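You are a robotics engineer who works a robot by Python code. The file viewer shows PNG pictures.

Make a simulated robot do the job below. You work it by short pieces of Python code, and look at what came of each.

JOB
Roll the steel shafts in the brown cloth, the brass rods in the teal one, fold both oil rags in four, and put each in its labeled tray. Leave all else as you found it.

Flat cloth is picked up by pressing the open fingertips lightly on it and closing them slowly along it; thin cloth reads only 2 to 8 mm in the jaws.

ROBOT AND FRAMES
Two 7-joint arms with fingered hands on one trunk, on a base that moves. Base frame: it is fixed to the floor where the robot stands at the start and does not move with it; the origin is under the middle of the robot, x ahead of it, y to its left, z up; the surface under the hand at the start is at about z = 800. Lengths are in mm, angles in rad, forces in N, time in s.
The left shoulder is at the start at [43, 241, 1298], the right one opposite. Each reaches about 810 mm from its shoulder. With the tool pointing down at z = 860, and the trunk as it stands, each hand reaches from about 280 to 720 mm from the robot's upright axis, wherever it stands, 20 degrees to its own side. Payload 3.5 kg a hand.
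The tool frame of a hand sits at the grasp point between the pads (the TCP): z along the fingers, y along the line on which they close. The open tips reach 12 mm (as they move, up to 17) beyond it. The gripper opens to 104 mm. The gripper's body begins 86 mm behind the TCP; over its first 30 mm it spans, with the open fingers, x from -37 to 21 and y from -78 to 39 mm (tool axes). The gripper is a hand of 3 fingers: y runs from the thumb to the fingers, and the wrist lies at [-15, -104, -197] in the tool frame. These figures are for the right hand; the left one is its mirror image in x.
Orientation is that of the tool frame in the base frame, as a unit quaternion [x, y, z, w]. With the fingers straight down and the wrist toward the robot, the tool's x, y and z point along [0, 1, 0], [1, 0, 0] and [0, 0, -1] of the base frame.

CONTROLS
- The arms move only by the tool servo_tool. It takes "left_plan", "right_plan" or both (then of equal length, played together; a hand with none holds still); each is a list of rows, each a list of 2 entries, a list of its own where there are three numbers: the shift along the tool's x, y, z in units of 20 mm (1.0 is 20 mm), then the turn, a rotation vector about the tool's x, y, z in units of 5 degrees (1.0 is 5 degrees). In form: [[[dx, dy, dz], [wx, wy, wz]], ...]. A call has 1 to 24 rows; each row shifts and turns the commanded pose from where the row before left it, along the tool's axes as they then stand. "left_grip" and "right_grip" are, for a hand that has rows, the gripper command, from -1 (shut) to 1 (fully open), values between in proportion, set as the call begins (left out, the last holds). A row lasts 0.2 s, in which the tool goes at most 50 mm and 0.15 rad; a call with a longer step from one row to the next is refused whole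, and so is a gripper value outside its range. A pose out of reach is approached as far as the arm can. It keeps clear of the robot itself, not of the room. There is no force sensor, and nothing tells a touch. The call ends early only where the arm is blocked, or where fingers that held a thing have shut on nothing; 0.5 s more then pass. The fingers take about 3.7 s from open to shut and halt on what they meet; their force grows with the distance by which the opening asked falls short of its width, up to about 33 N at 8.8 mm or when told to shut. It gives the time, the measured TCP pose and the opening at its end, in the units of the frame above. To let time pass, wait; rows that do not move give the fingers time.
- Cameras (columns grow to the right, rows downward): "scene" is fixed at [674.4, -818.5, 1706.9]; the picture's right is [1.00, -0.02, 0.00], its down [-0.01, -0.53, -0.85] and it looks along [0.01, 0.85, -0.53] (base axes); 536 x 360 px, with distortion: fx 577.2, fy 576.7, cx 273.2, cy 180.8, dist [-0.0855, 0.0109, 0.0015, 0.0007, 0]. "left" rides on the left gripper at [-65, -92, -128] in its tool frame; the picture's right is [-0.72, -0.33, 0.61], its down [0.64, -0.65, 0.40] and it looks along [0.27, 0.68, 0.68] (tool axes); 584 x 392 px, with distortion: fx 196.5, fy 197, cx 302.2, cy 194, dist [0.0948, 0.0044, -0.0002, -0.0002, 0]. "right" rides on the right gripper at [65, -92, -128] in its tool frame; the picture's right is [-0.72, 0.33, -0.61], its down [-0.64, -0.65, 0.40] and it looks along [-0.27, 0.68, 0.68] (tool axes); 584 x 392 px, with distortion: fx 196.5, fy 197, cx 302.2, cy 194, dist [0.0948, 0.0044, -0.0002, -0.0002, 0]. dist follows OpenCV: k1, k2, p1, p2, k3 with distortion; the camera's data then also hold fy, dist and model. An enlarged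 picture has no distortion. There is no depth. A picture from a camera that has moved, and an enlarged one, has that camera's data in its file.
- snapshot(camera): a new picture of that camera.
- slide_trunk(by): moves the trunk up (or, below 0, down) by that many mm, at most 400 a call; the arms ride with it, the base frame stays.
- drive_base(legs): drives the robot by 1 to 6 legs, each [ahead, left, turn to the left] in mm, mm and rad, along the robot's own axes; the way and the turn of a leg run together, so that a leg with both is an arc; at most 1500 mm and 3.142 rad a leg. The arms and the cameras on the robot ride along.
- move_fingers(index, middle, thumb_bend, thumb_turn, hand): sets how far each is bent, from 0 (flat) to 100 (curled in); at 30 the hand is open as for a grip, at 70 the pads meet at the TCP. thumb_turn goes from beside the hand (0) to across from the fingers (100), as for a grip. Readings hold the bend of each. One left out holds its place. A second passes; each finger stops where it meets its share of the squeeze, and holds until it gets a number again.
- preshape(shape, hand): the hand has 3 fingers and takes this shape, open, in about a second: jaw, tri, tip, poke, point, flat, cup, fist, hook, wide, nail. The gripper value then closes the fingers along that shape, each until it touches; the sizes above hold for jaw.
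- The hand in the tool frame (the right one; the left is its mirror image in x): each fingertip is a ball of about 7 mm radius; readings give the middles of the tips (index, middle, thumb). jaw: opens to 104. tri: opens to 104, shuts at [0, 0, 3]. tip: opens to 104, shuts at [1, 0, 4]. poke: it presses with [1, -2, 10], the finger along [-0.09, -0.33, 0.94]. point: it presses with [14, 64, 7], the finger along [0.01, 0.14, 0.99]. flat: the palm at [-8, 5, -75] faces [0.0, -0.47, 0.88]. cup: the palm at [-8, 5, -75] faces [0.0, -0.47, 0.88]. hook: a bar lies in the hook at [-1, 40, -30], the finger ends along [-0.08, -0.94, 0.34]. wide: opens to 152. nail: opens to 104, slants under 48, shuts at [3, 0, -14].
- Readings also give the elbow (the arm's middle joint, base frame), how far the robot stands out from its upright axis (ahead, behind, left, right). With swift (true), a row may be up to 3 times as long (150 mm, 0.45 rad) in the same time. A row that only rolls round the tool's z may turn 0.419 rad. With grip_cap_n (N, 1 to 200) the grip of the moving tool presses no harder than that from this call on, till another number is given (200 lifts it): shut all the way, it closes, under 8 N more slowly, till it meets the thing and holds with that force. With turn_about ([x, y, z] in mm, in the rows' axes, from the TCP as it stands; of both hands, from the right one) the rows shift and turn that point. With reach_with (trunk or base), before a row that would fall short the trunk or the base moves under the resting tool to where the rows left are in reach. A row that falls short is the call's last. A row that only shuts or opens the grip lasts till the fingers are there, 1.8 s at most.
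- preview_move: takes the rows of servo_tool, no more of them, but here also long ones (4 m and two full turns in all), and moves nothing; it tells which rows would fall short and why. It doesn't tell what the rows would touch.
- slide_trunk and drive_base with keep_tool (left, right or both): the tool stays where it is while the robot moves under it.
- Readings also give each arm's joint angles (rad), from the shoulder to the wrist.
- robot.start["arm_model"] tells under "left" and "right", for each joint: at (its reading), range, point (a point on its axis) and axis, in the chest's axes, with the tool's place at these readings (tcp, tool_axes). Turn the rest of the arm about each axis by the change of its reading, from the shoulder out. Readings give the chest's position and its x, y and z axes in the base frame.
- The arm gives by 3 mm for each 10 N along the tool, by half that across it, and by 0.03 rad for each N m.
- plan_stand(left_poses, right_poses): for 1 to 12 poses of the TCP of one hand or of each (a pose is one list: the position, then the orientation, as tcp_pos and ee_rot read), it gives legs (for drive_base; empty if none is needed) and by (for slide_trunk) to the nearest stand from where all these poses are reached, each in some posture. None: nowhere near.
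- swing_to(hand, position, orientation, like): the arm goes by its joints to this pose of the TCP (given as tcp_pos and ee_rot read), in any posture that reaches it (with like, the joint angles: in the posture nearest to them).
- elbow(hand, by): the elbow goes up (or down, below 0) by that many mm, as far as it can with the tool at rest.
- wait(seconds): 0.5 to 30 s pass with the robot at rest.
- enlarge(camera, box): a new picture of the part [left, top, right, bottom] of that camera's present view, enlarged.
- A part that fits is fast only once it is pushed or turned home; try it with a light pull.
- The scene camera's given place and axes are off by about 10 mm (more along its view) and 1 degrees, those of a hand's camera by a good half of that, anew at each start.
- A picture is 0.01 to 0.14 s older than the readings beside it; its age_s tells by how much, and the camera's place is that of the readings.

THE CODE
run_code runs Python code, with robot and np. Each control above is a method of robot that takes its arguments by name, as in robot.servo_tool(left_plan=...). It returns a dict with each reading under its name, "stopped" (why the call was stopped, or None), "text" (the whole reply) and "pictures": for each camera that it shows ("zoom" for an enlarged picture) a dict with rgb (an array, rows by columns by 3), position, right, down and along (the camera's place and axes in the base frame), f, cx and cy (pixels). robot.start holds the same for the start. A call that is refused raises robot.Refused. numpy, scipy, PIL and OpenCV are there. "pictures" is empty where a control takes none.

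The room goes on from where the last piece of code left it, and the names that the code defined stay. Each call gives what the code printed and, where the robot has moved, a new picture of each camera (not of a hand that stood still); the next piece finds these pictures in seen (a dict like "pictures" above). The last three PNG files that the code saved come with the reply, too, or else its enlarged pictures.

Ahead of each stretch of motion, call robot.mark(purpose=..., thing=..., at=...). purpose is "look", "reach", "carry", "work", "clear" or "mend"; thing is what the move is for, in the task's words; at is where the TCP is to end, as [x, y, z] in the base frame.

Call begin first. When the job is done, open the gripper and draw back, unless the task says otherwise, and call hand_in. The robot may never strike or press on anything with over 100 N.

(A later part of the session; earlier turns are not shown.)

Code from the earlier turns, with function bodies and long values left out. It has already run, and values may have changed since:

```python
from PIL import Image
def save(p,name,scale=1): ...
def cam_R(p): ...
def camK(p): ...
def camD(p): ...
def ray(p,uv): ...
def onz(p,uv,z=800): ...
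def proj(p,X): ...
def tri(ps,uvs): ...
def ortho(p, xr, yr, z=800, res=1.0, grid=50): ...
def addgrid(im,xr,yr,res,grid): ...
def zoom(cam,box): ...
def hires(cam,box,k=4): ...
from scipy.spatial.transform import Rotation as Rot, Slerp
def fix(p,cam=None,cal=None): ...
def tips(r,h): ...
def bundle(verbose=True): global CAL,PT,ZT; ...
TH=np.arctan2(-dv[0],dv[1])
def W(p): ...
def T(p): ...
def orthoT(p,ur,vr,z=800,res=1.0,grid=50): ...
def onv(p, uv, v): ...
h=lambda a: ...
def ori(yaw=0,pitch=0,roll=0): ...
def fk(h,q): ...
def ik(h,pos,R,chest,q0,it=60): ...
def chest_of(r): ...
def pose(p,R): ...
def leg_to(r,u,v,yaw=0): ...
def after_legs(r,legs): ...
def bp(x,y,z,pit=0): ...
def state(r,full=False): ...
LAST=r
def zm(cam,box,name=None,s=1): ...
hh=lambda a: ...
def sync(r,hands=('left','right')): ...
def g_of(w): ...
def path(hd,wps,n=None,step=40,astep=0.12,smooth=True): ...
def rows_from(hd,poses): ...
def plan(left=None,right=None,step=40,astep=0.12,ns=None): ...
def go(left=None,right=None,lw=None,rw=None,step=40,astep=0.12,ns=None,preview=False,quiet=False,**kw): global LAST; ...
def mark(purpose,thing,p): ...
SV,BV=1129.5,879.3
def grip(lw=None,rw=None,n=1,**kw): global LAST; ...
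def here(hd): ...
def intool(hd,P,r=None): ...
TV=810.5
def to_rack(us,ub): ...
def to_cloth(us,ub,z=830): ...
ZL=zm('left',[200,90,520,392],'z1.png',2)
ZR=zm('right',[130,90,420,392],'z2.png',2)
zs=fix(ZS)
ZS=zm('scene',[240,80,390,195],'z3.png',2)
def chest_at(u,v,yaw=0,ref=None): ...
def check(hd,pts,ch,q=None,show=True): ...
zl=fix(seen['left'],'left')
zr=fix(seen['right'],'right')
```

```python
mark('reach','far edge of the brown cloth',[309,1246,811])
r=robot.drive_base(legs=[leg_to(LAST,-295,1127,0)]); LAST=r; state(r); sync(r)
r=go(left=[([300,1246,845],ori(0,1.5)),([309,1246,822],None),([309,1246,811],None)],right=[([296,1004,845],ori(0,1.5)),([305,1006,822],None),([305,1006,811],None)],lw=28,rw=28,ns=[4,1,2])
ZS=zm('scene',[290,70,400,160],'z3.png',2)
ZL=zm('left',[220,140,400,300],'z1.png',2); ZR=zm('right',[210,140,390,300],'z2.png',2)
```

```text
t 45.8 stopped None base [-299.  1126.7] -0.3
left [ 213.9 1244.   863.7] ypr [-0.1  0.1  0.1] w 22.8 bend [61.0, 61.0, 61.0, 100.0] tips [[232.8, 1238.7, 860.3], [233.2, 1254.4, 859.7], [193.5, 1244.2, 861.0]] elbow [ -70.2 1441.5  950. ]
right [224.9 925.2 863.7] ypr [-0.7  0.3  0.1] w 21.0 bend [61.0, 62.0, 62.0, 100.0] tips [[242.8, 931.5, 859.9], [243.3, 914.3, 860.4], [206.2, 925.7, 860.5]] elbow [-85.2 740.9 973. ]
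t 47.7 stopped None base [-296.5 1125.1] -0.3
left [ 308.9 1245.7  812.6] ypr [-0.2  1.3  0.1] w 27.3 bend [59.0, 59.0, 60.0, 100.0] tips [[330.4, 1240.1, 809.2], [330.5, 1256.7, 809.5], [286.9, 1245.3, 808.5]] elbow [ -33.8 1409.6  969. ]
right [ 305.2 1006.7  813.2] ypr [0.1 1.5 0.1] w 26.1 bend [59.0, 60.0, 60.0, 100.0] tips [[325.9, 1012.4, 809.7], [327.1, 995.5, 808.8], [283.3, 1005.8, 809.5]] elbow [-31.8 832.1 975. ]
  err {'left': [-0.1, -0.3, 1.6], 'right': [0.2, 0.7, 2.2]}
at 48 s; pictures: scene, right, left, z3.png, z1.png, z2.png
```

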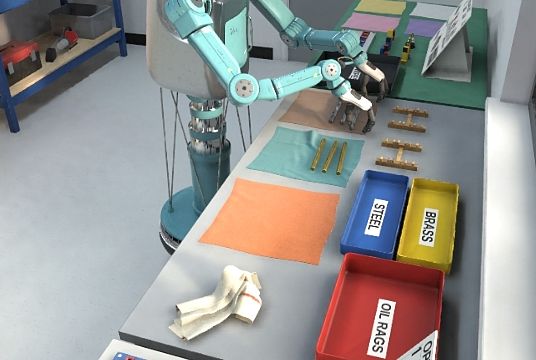

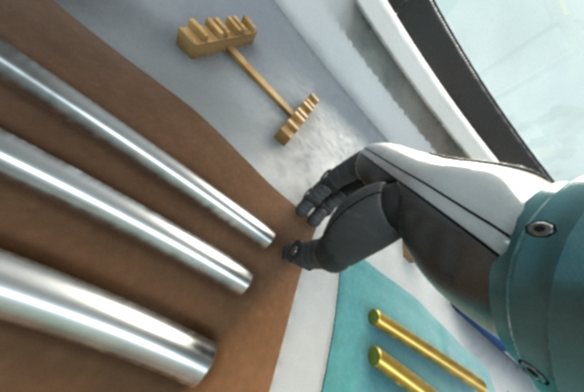

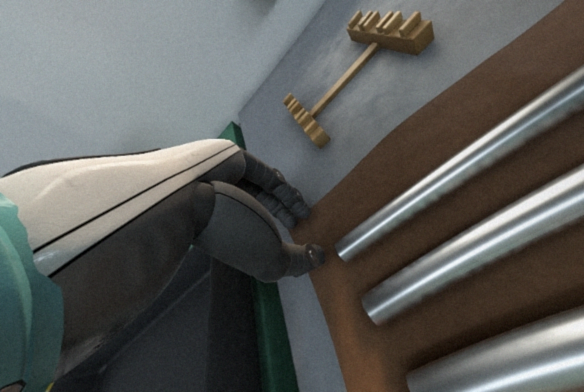

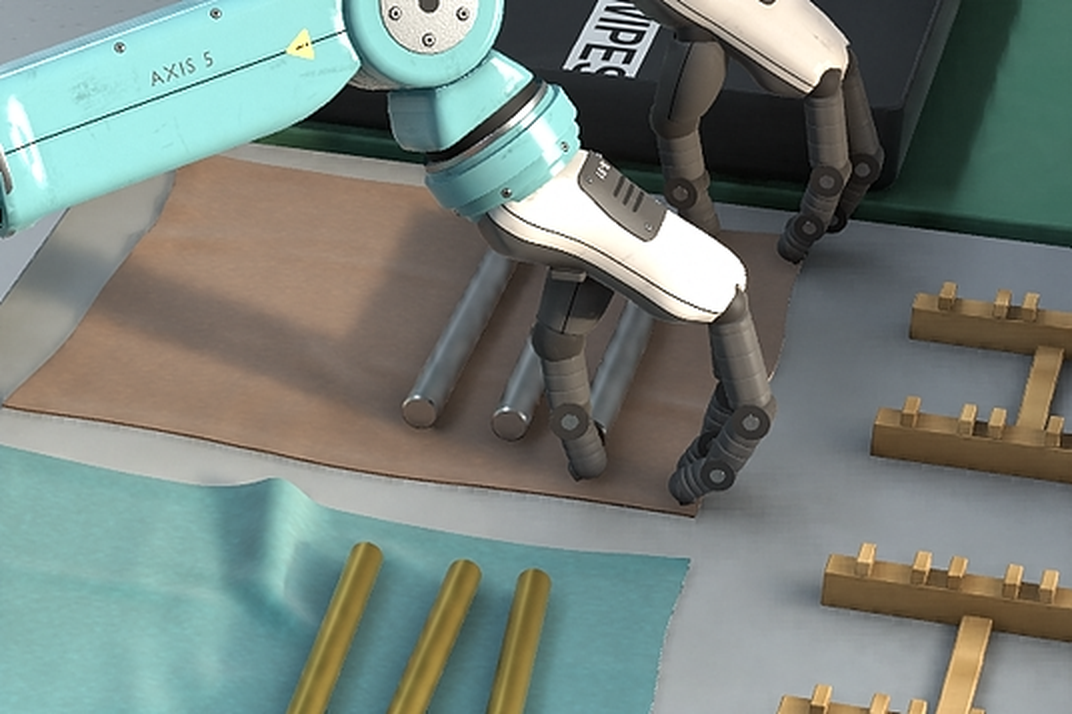

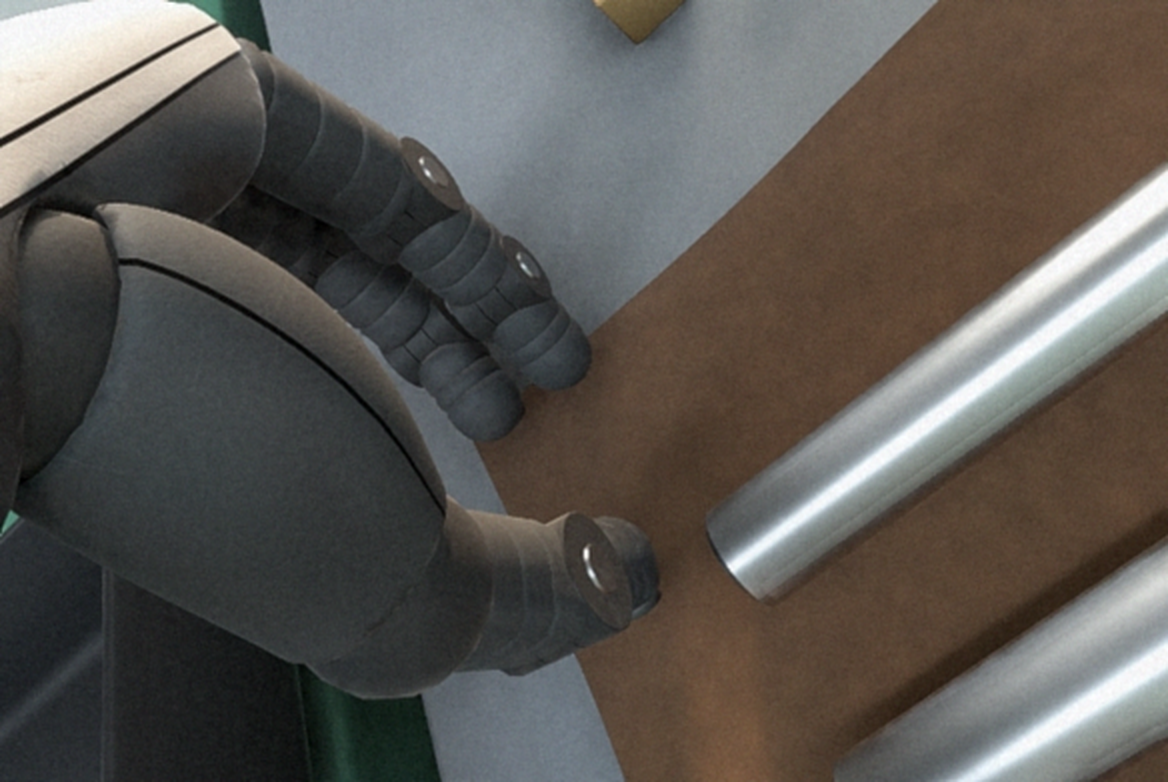

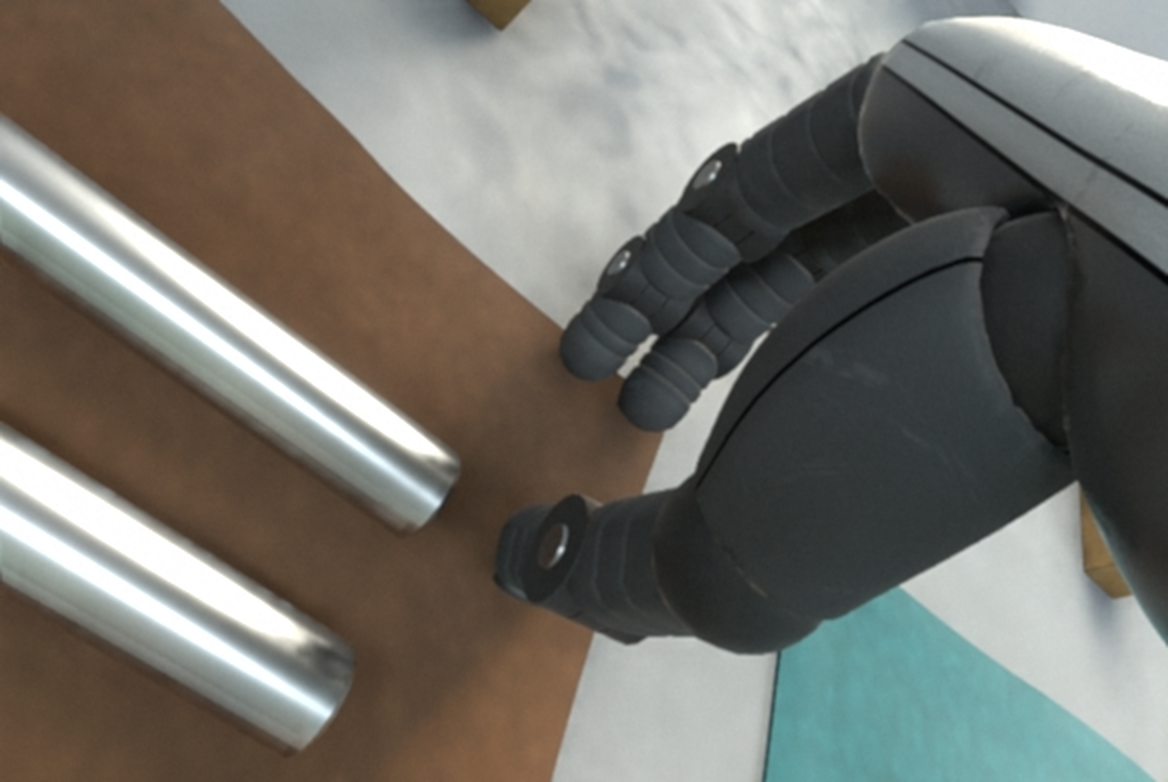

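```python
mark('work','pinch the far edge of the brown cloth',[296,1246,811])
l0,r0=here('left'),here('right')
r=go(left=[(l0+[-12,0,0],None),(l0+[-12,0,0],None)],right=[(r0+[-12,0,0],None),(r0+[-12,0,0],None)],lw=0,rw=0,ns=[5,3],grip_cap_n=20)
ZS=zm('scene',[290,70,400,160],'z3.png',2)
ZL=zm('left',[220,140,400,300],'z1.png',2); ZR=zm('right',[210,140,390,300],'z2.png',2)
```

```text
t 49.8 stopped None base [-296.5 1125.1] -0.3
left [ 297.  1245.8  813.1] ypr [-0.2  1.4  0.1] w 0.0 bend [70.0, 71.0, 70.0, 100.0] tips [[299.9, 1238.6, 809.4], [299.2, 1255.2, 809.3], [289.1, 1245.6, 810.0]] elbow [ -41.8 1414.2  963. ]
right [ 292.4 1007.3  812.6] ypr [0.2 1.6 0.1] w 0.0 bend [70.0, 72.0, 70.0, 100.0] tips [[294.2, 1013.9, 808.4], [291.6, 994.7, 810.5], [289.5, 1005.2, 809.4]] elbow [-39.7 827.3 969. ]
  err {'left': [-0.0, -0.2, 2.1], 'right': [-0.6, 1.3, 1.6]}
at 50 s; pictures: scene, right, left, z3.png, z1.png, z2.png
```

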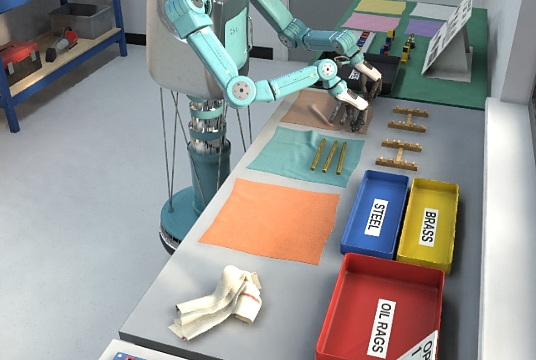

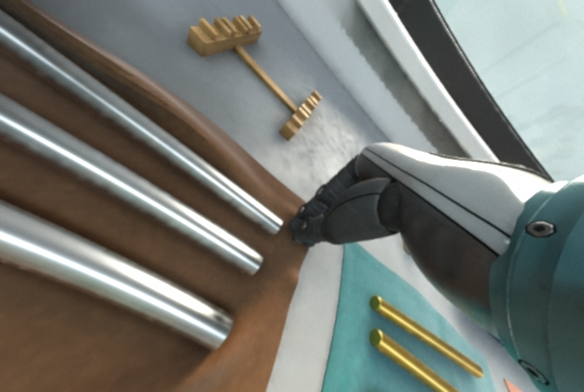

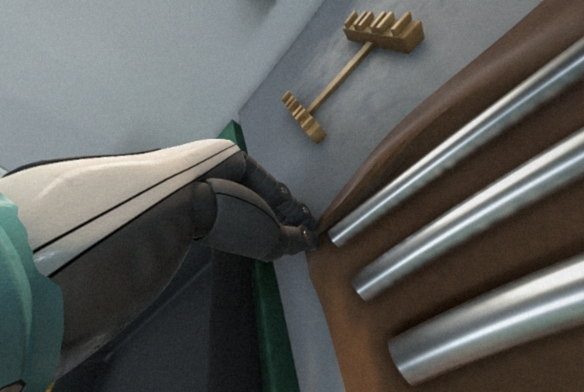

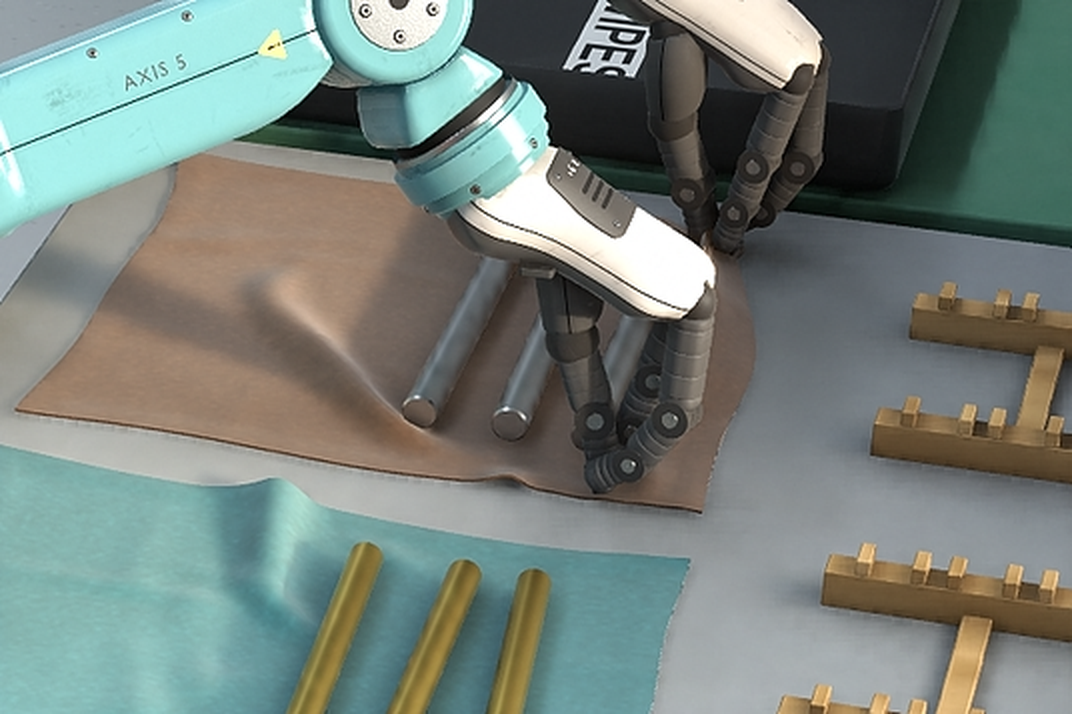

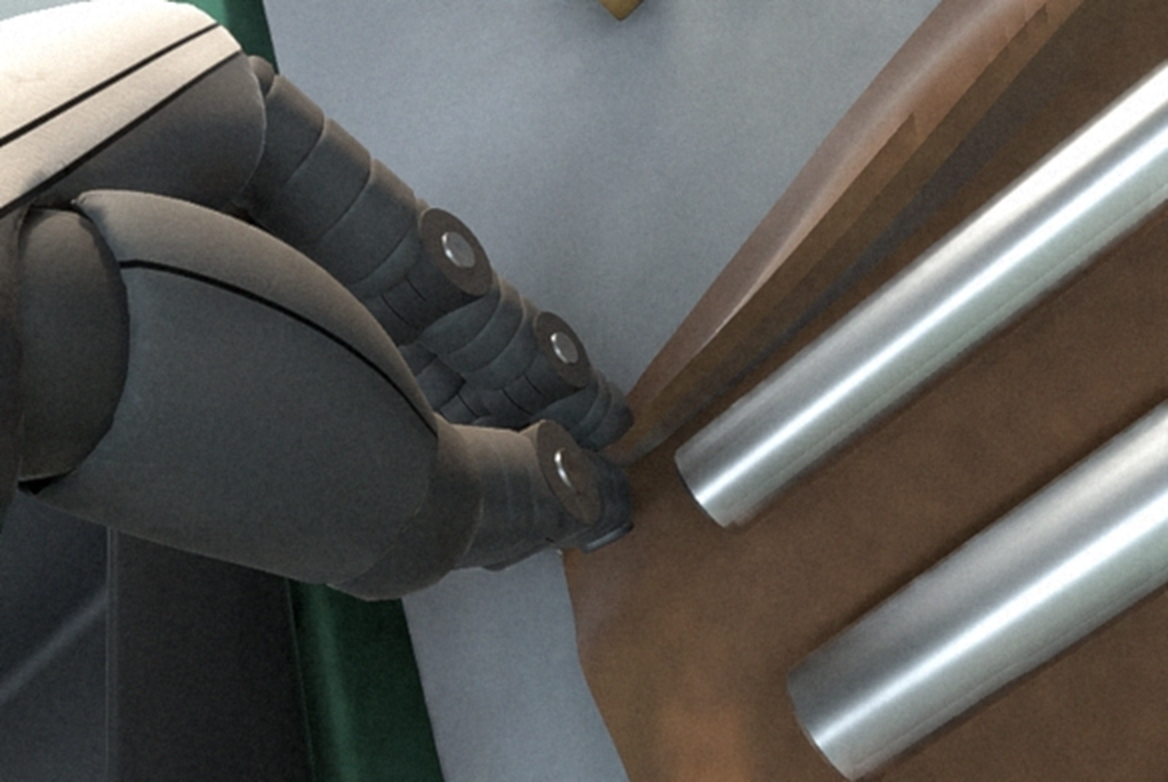

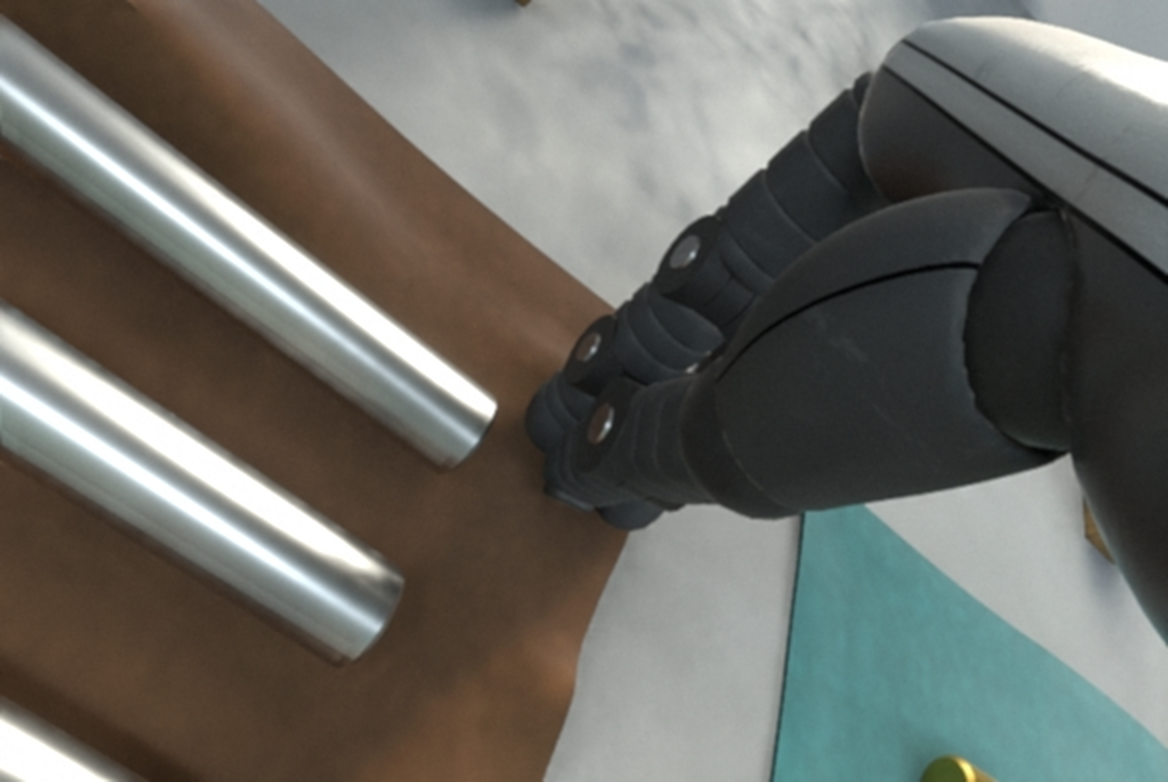

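```python
ZS=zm('scene',[335,100,385,140],'z3.png',2)
ZL=zm('left',[270,190,350,260],'z1.png',2); ZR=zm('right',[260,190,340,260],'z2.png',2)
print(LAST['left_fingertips'],LAST['right_fingertips'])
zs=fix(zm('scene',[290,70,400,160],None,2)); print(T(onz(zs,[(703,512),(17,410),(183,157)],801.5)))
```

```text
[[-7.2, 2.9, 3.8], [9.4, 2.1, 3.9], [-0.3, -7.9, 2.9]] [[6.6, 1.7, 4.3], [-12.6, -0.9, 2.1], [-2.1, -3.0, 3.1]]
[[ 336.   987.3  801.5]
 [  38.   988.5  801.5]
 [  35.2 1263.9  801.5]]
at 50 s; pictures: z3.png, z1.png, z2.png
```

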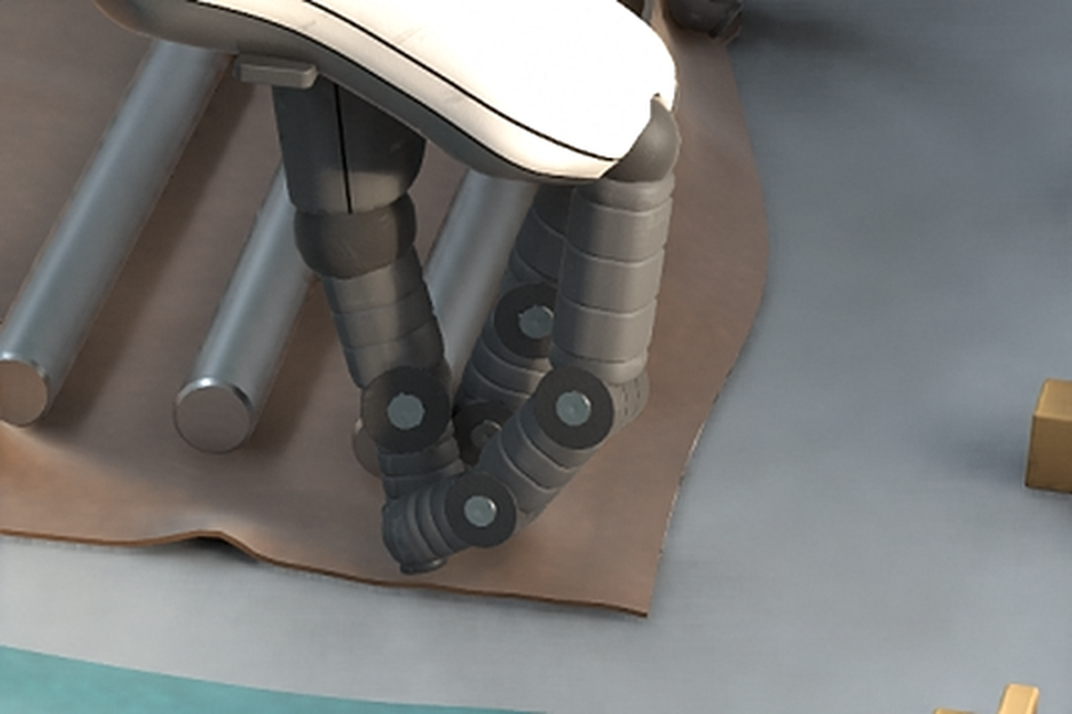

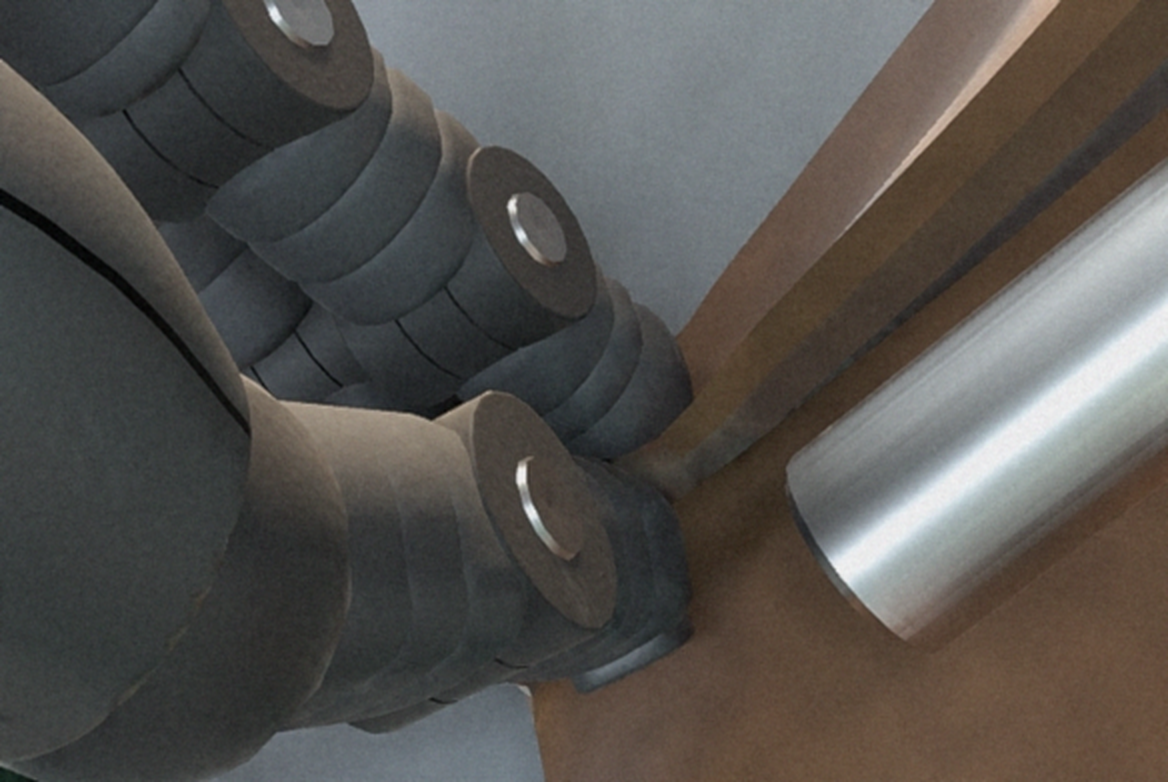

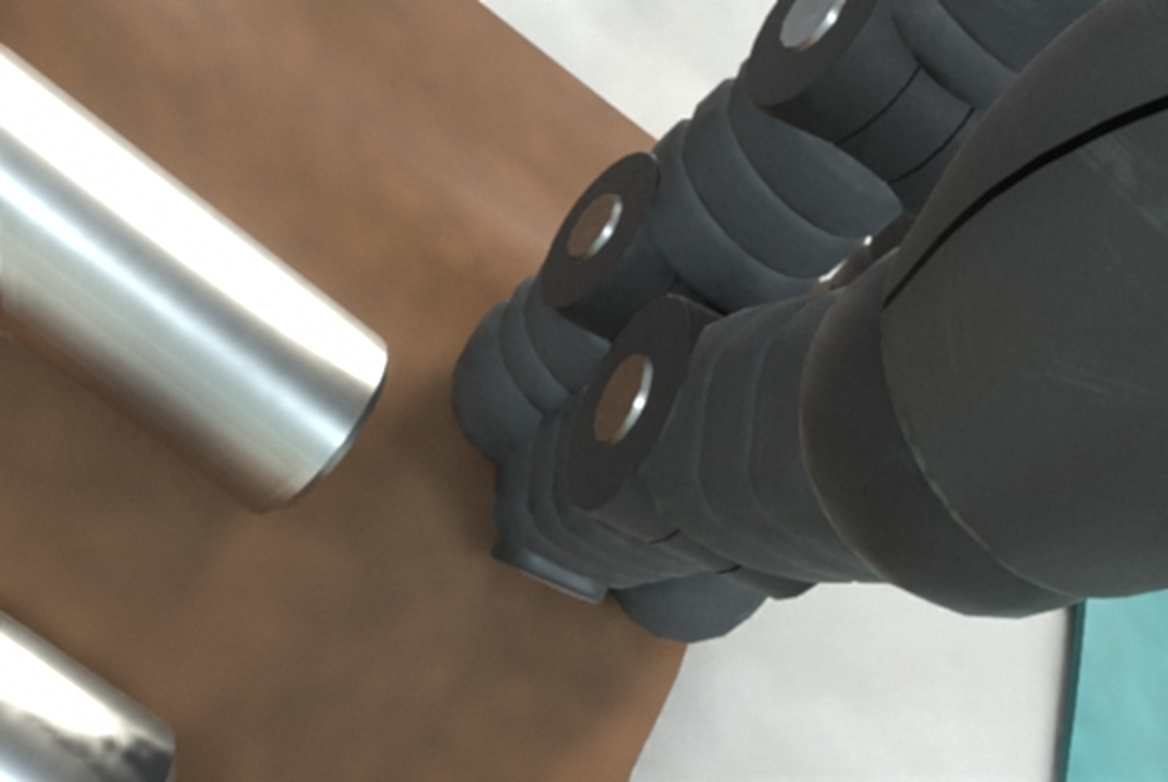

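```python
mark('mend','pinch the far right corner of the brown cloth',[303,1007,810])
r0=here('right')
r=go(right=[(r0+[0,0,9],None)],ns=[1],quiet=True)
r=go(right=[([320,1007,821],ori(0,-1.5)),([320,1007,821],None),([320,1007,809.8],None)],rw=36,ns=[4,2,2])
r0=here('right')
r=go(right=[(r0+[-17,0,0],None),(r0+[-17,0,0],None)],rw=0,ns=[7,2])
ZS=zm('scene',[290,70,400,160],'z3.png',2); ZR=zm('right',[210,140,390,300],'z2.png',2)
print(LAST['right_fingertips'])
```

```text
t 52.7 stopped None base [-296.5 1125.1] -0.3
left [ 297.  1245.7  813.1] ypr [-0.2  1.4  0.1] w 0.0 bend [70.0, 71.0, 70.0, 100.0] tips [[300.0, 1238.5, 809.4], [299.2, 1255.1, 809.3], [289.2, 1245.5, 810.0]] elbow [ -41.8 1414.2  963. ]
right [ 320.4 1007.   812.7] ypr [-0.1 -1.1  0.2] w 33.6 bend [57.0, 56.0, 57.0, 100.0] tips [[344.7, 1013.2, 808.3], [345.3, 996.0, 808.6], [294.4, 1007.1, 809.2]] elbow [-17.1 844.6 986. ]
  err {'right': [0.4, -0.0, 2.9]}
t 54.7 stopped None base [-296.5 1125.1] -0.3
left [ 296.9 1245.7  813.1] ypr [-0.2  1.4  0.1] w 0.0 bend [70.0, 71.0, 70.0, 100.0] tips [[299.9, 1238.5, 809.4], [299.1, 1255.1, 809.3], [289.1, 1245.4, 810.0]] elbow [ -41.8 1414.2  963. ]
right [ 303.8 1008.6  813.1] ypr [ 0.1 -1.3  0.2] w 0.0 bend [68.0, 71.0, 70.0, 100.0] tips [[309.1, 1014.6, 808.3], [307.1, 996.8, 808.0], [298.6, 1008.1, 809.1]] elbow [-24.3 834.7 980. ]
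  err {'right': [0.8, 1.6, 3.3]}
[[6.0, 5.4, 4.7], [-11.8, 3.4, 5.0], [-0.5, -5.1, 4.1]]
at 55 s; pictures: scene, right, z3.png, z2.png
```

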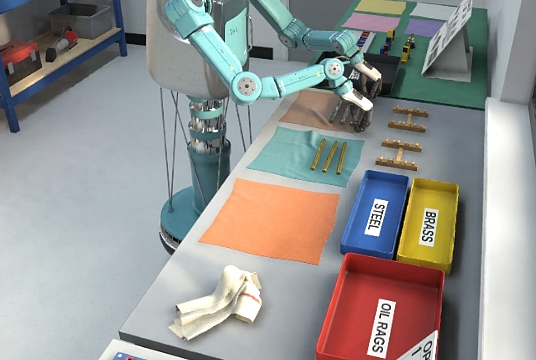

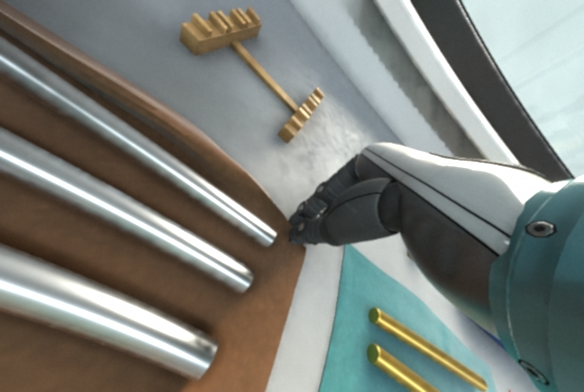

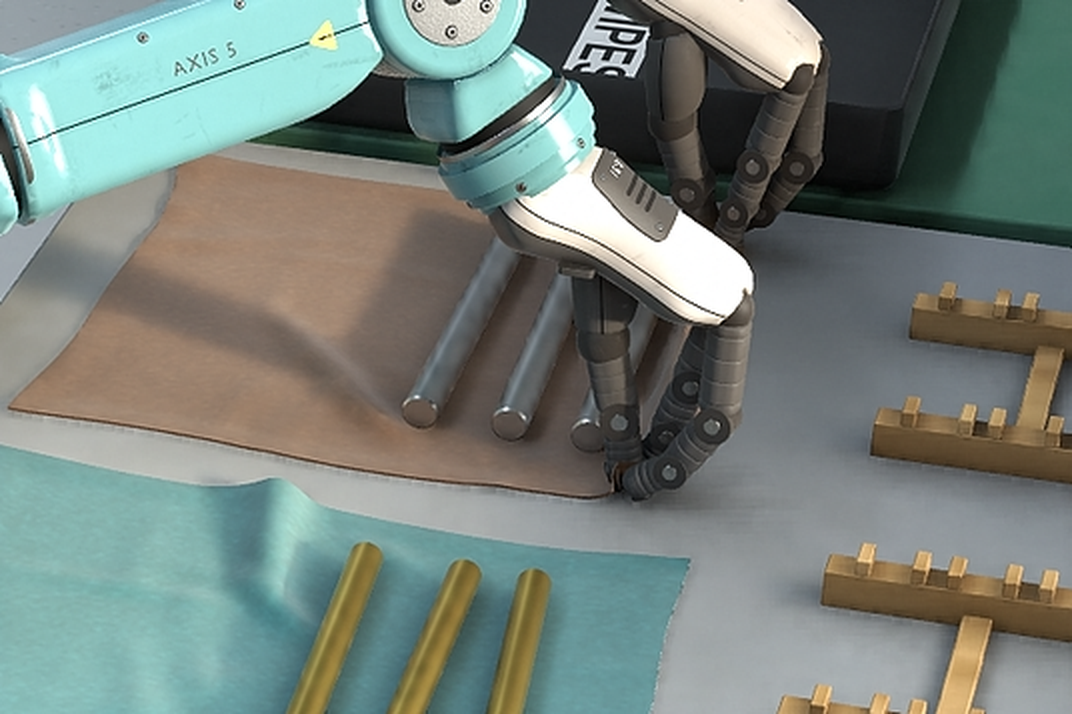

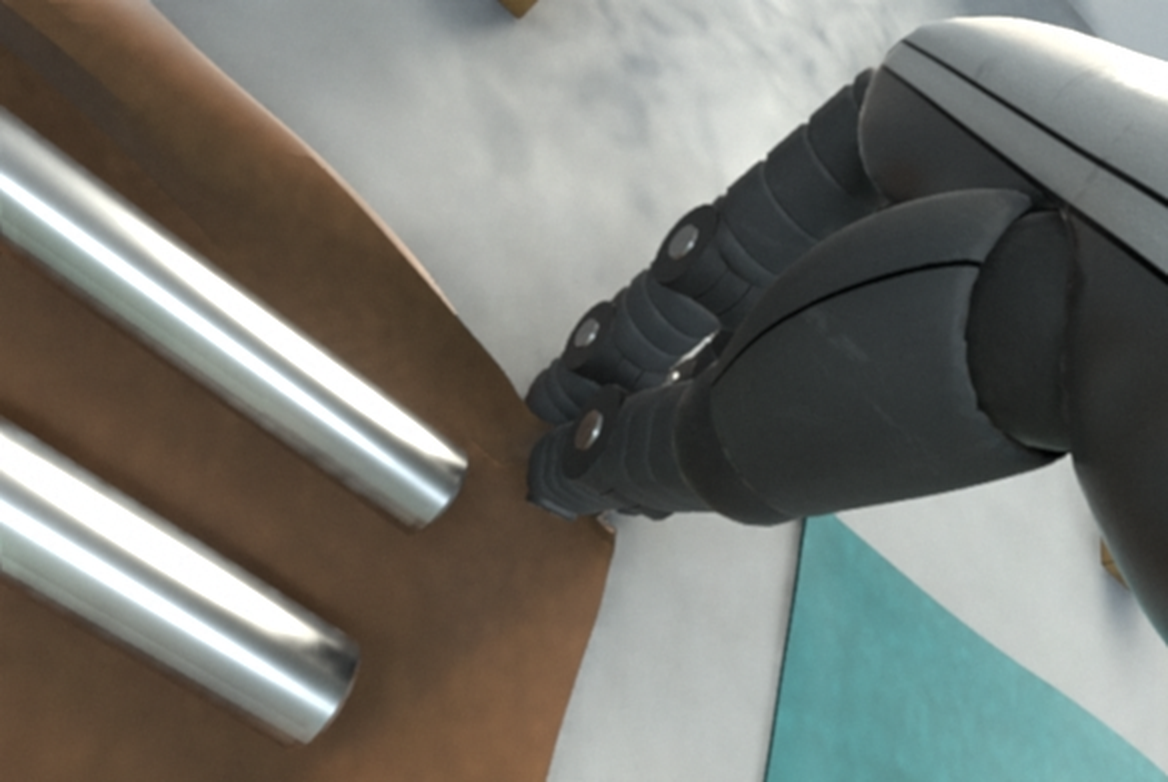

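```python
mark('work','roll the far edge of the brown cloth over the steel shafts',[210,1246,833])
sync(LAST)
r=go(left=[([292,1245.5,824],ori(0,5)),([274,1245,835],ori(0,14)),([250,1245,837],ori(0,24)),([222,1245,836],ori(0,34))],
     right=[([296,1008.5,826],ori(0,5)),([272,1009,838],ori(0,14)),([245,1009,839],ori(0,24)),([214,1009,836],ori(0,34))],ns=[3,4,4,5])
ZS=zm('scene',[280,70,390,160],'z3.png',2)
```

```text
t 58.7 stopped None base [-296.4 1125.2] -0.3
left [ 221.8 1244.7  833.9] ypr [ 0.2 33.8  0.1] w 0.0 bend [70.0, 71.0, 70.0, 100.0] tips [[226.3, 1237.6, 832.4], [225.6, 1254.2, 831.8], [216.8, 1244.4, 827.1]] elbow [-172.1 1455.3  913. ]
right [ 212.6 1007.6  832. ] ypr [ 0.4 33.7 -0.3] w 0.0 bend [68.0, 71.0, 70.0, 100.0] tips [[219.0, 1015.4, 830.2], [215.3, 994.6, 829.5], [210.6, 1008.1, 825.6]] elbow [-162.3  778.   922. ]
  err {'left': [-0.2, -0.3, -2.1], 'right': [-1.4, -1.4, -4.0]}
at 59 s; pictures: scene, right, left, z3.png
```

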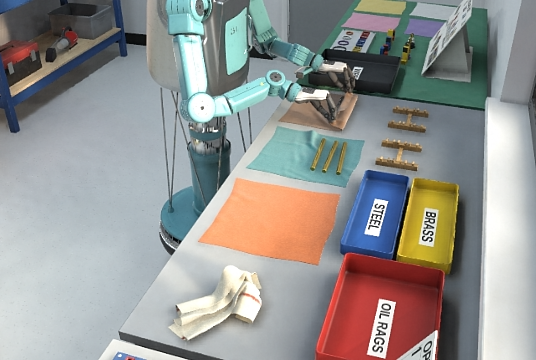

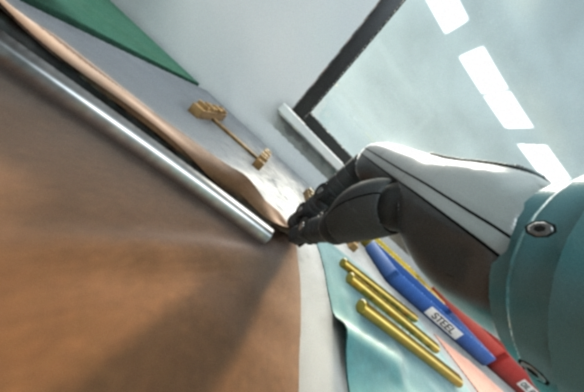

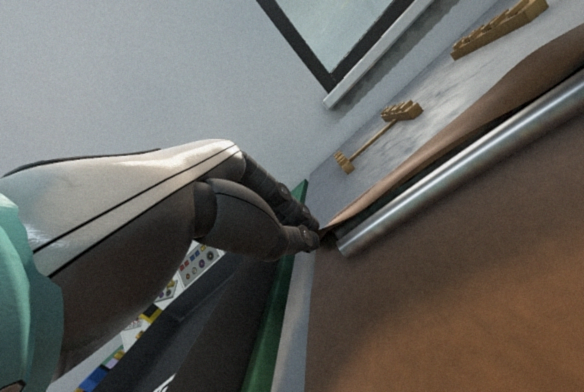

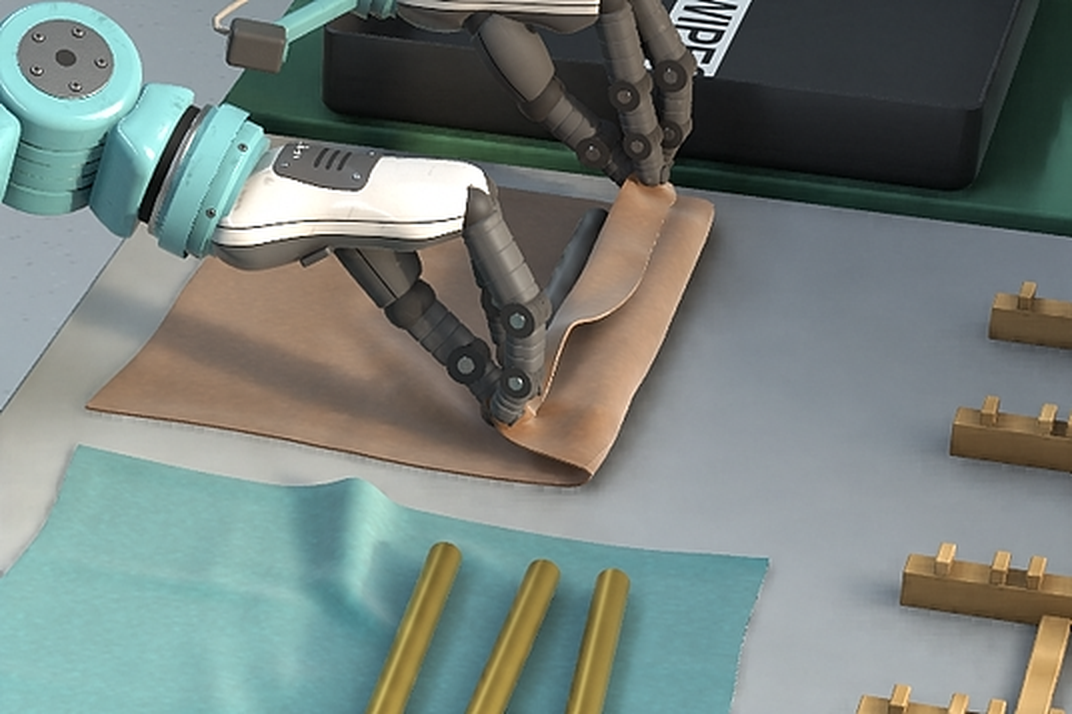

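```python
sync(LAST)
zs=fix(ZS)
print('fold',T(onz(zs,[(597,472),(622,420),(660,355),(700,260),(714,210)],810)))
print('rod1 L',T(onz(zs,[(597,217)],812)))
ZL=zm('left',[290,60,584,290],'z1.png',2); ZR=zm('right',[0,10,330,270],'z2.png',2)
ZS=zm('scene',[322,86,372,134],'z3.png',2)
```

```text
fold [[ 258.6  982.5  810. ]
 [ 258.9 1031.7  810. ]
 [ 262.  1097.   810. ]
 [ 260.2 1196.7  810. ]
 [ 256.1 1251.5  810. ]]
rod1 L [[ 206.8 1223.3  812. ]]
at 59 s; pictures: z1.png, z2.png, z3.png
```

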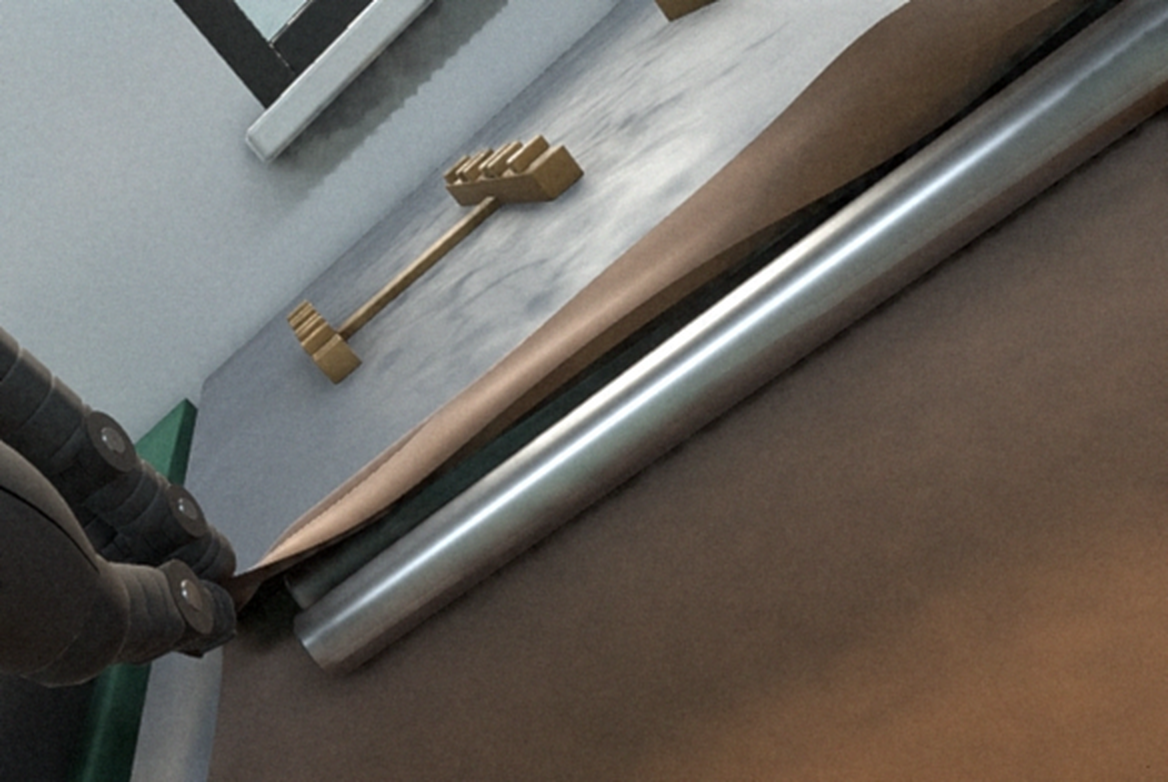

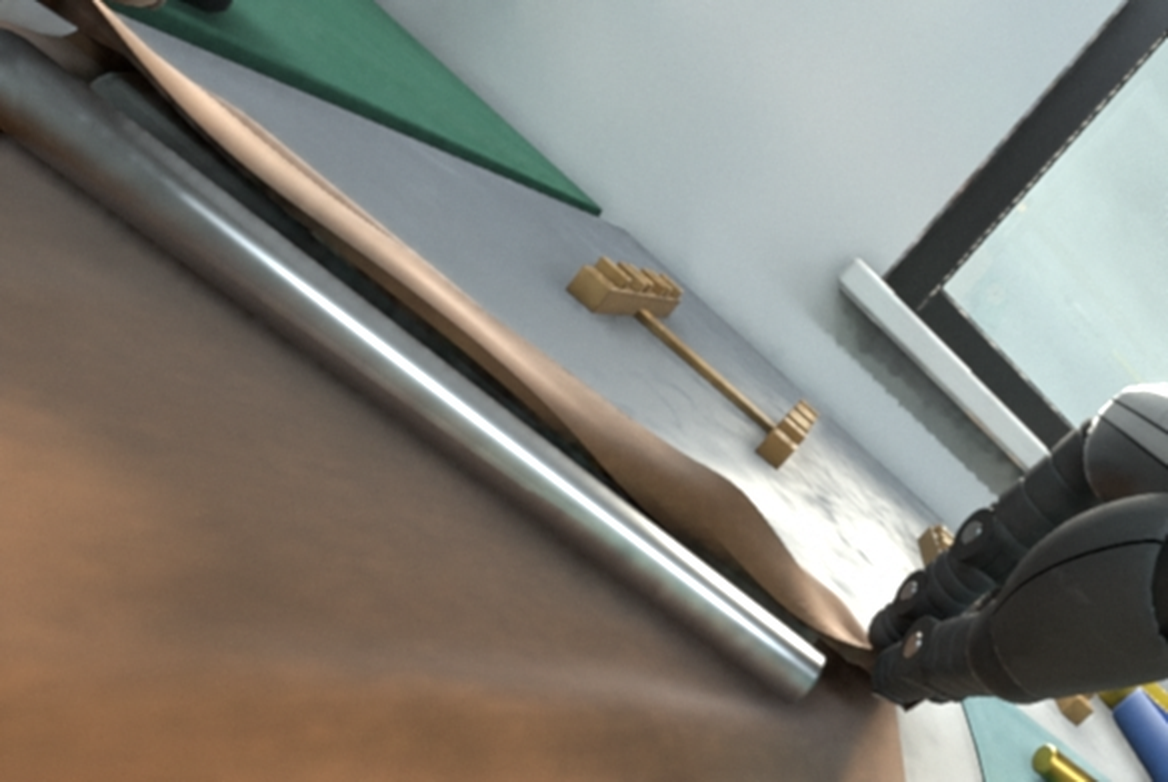

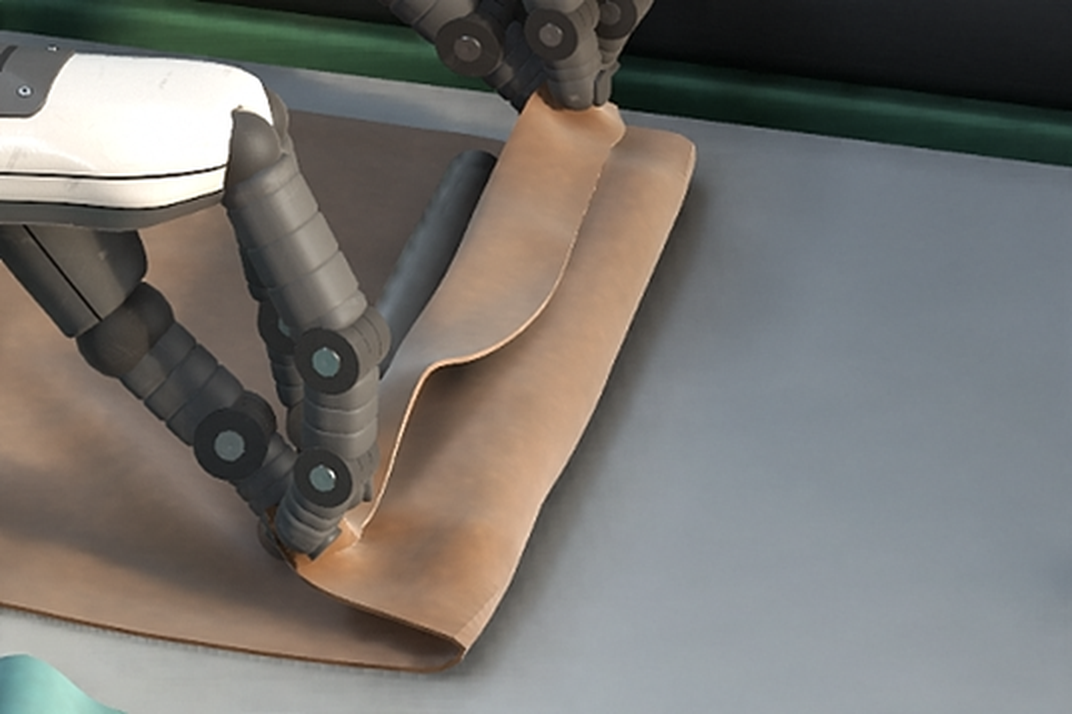

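```python
mark('work','roll the far edge of the brown cloth over the steel shafts',[197,1245,829])
r=go(left=[([196,1245.5,829],ori(0,45))],right=[([187,1007.5,828],ori(0,45))],ns=[6])
ZS1=zm('scene',[310,86,370,138],'z2.png',2)
mark('clear','far edge of the brown cloth',[150,1245,860])
l0,r0=here('left'),here('right')
r=go(left=[(l0+[2,0,5],None)],right=[(r0+[2,0,5],None)],lw=30,rw=30,ns=[6])
ZS=zm('scene',[310,86,370,138],'z3.png',2)
```

```text
t 60.3 stopped None base [-296.4 1125.2] -0.3
left [ 196.  1245.9  829.2] ypr [ 0.  45.1 -0.2] w 0.0 bend [70.0, 71.0, 70.0, 100.0] tips [[200.7, 1238.6, 828.6], [200.3, 1255.2, 827.9], [192.5, 1245.5, 821.6]] elbow [-216.4 1458.1  908. ]
right [ 187.2 1007.4  828.3] ypr [-0.4 45.1  0.2] w 0.0 bend [68.0, 71.0, 70.0, 100.0] tips [[193.9, 1015.1, 827.8], [190.3, 994.4, 826.3], [186.5, 1007.9, 821.7]] elbow [-204.7  778.3  914. ]
  err {'left': [0.0, 0.4, 0.2], 'right': [0.2, -0.1, 0.3]}
t 63.0 stopped None base [-296.4 1125.2] -0.3
left [ 197.6 1245.5  833.5] ypr [-0.  45.  -0.1] w 31.2 bend [59.0, 58.0, 57.0, 100.0] tips [[216.1, 1238.9, 845.5], [215.9, 1256.8, 846.5], [183.3, 1245.1, 814.5]] elbow [-214.2 1457.8  908. ]
right [ 189.  1007.9  834.1] ypr [-0.4 45.1  0.2] w 30.3 bend [58.0, 58.0, 58.0, 100.0] tips [[207.5, 1013.8, 846.7], [207.4, 996.8, 846.8], [175.1, 1008.2, 815.9]] elbow [-202.8  778.9  914. ]
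  err {'left': [-0.4, -0.0, -0.5], 'right': [-0.0, 0.4, 1.1]}
at 63 s; pictures: scene, right, left, z2.png, z3.png
```

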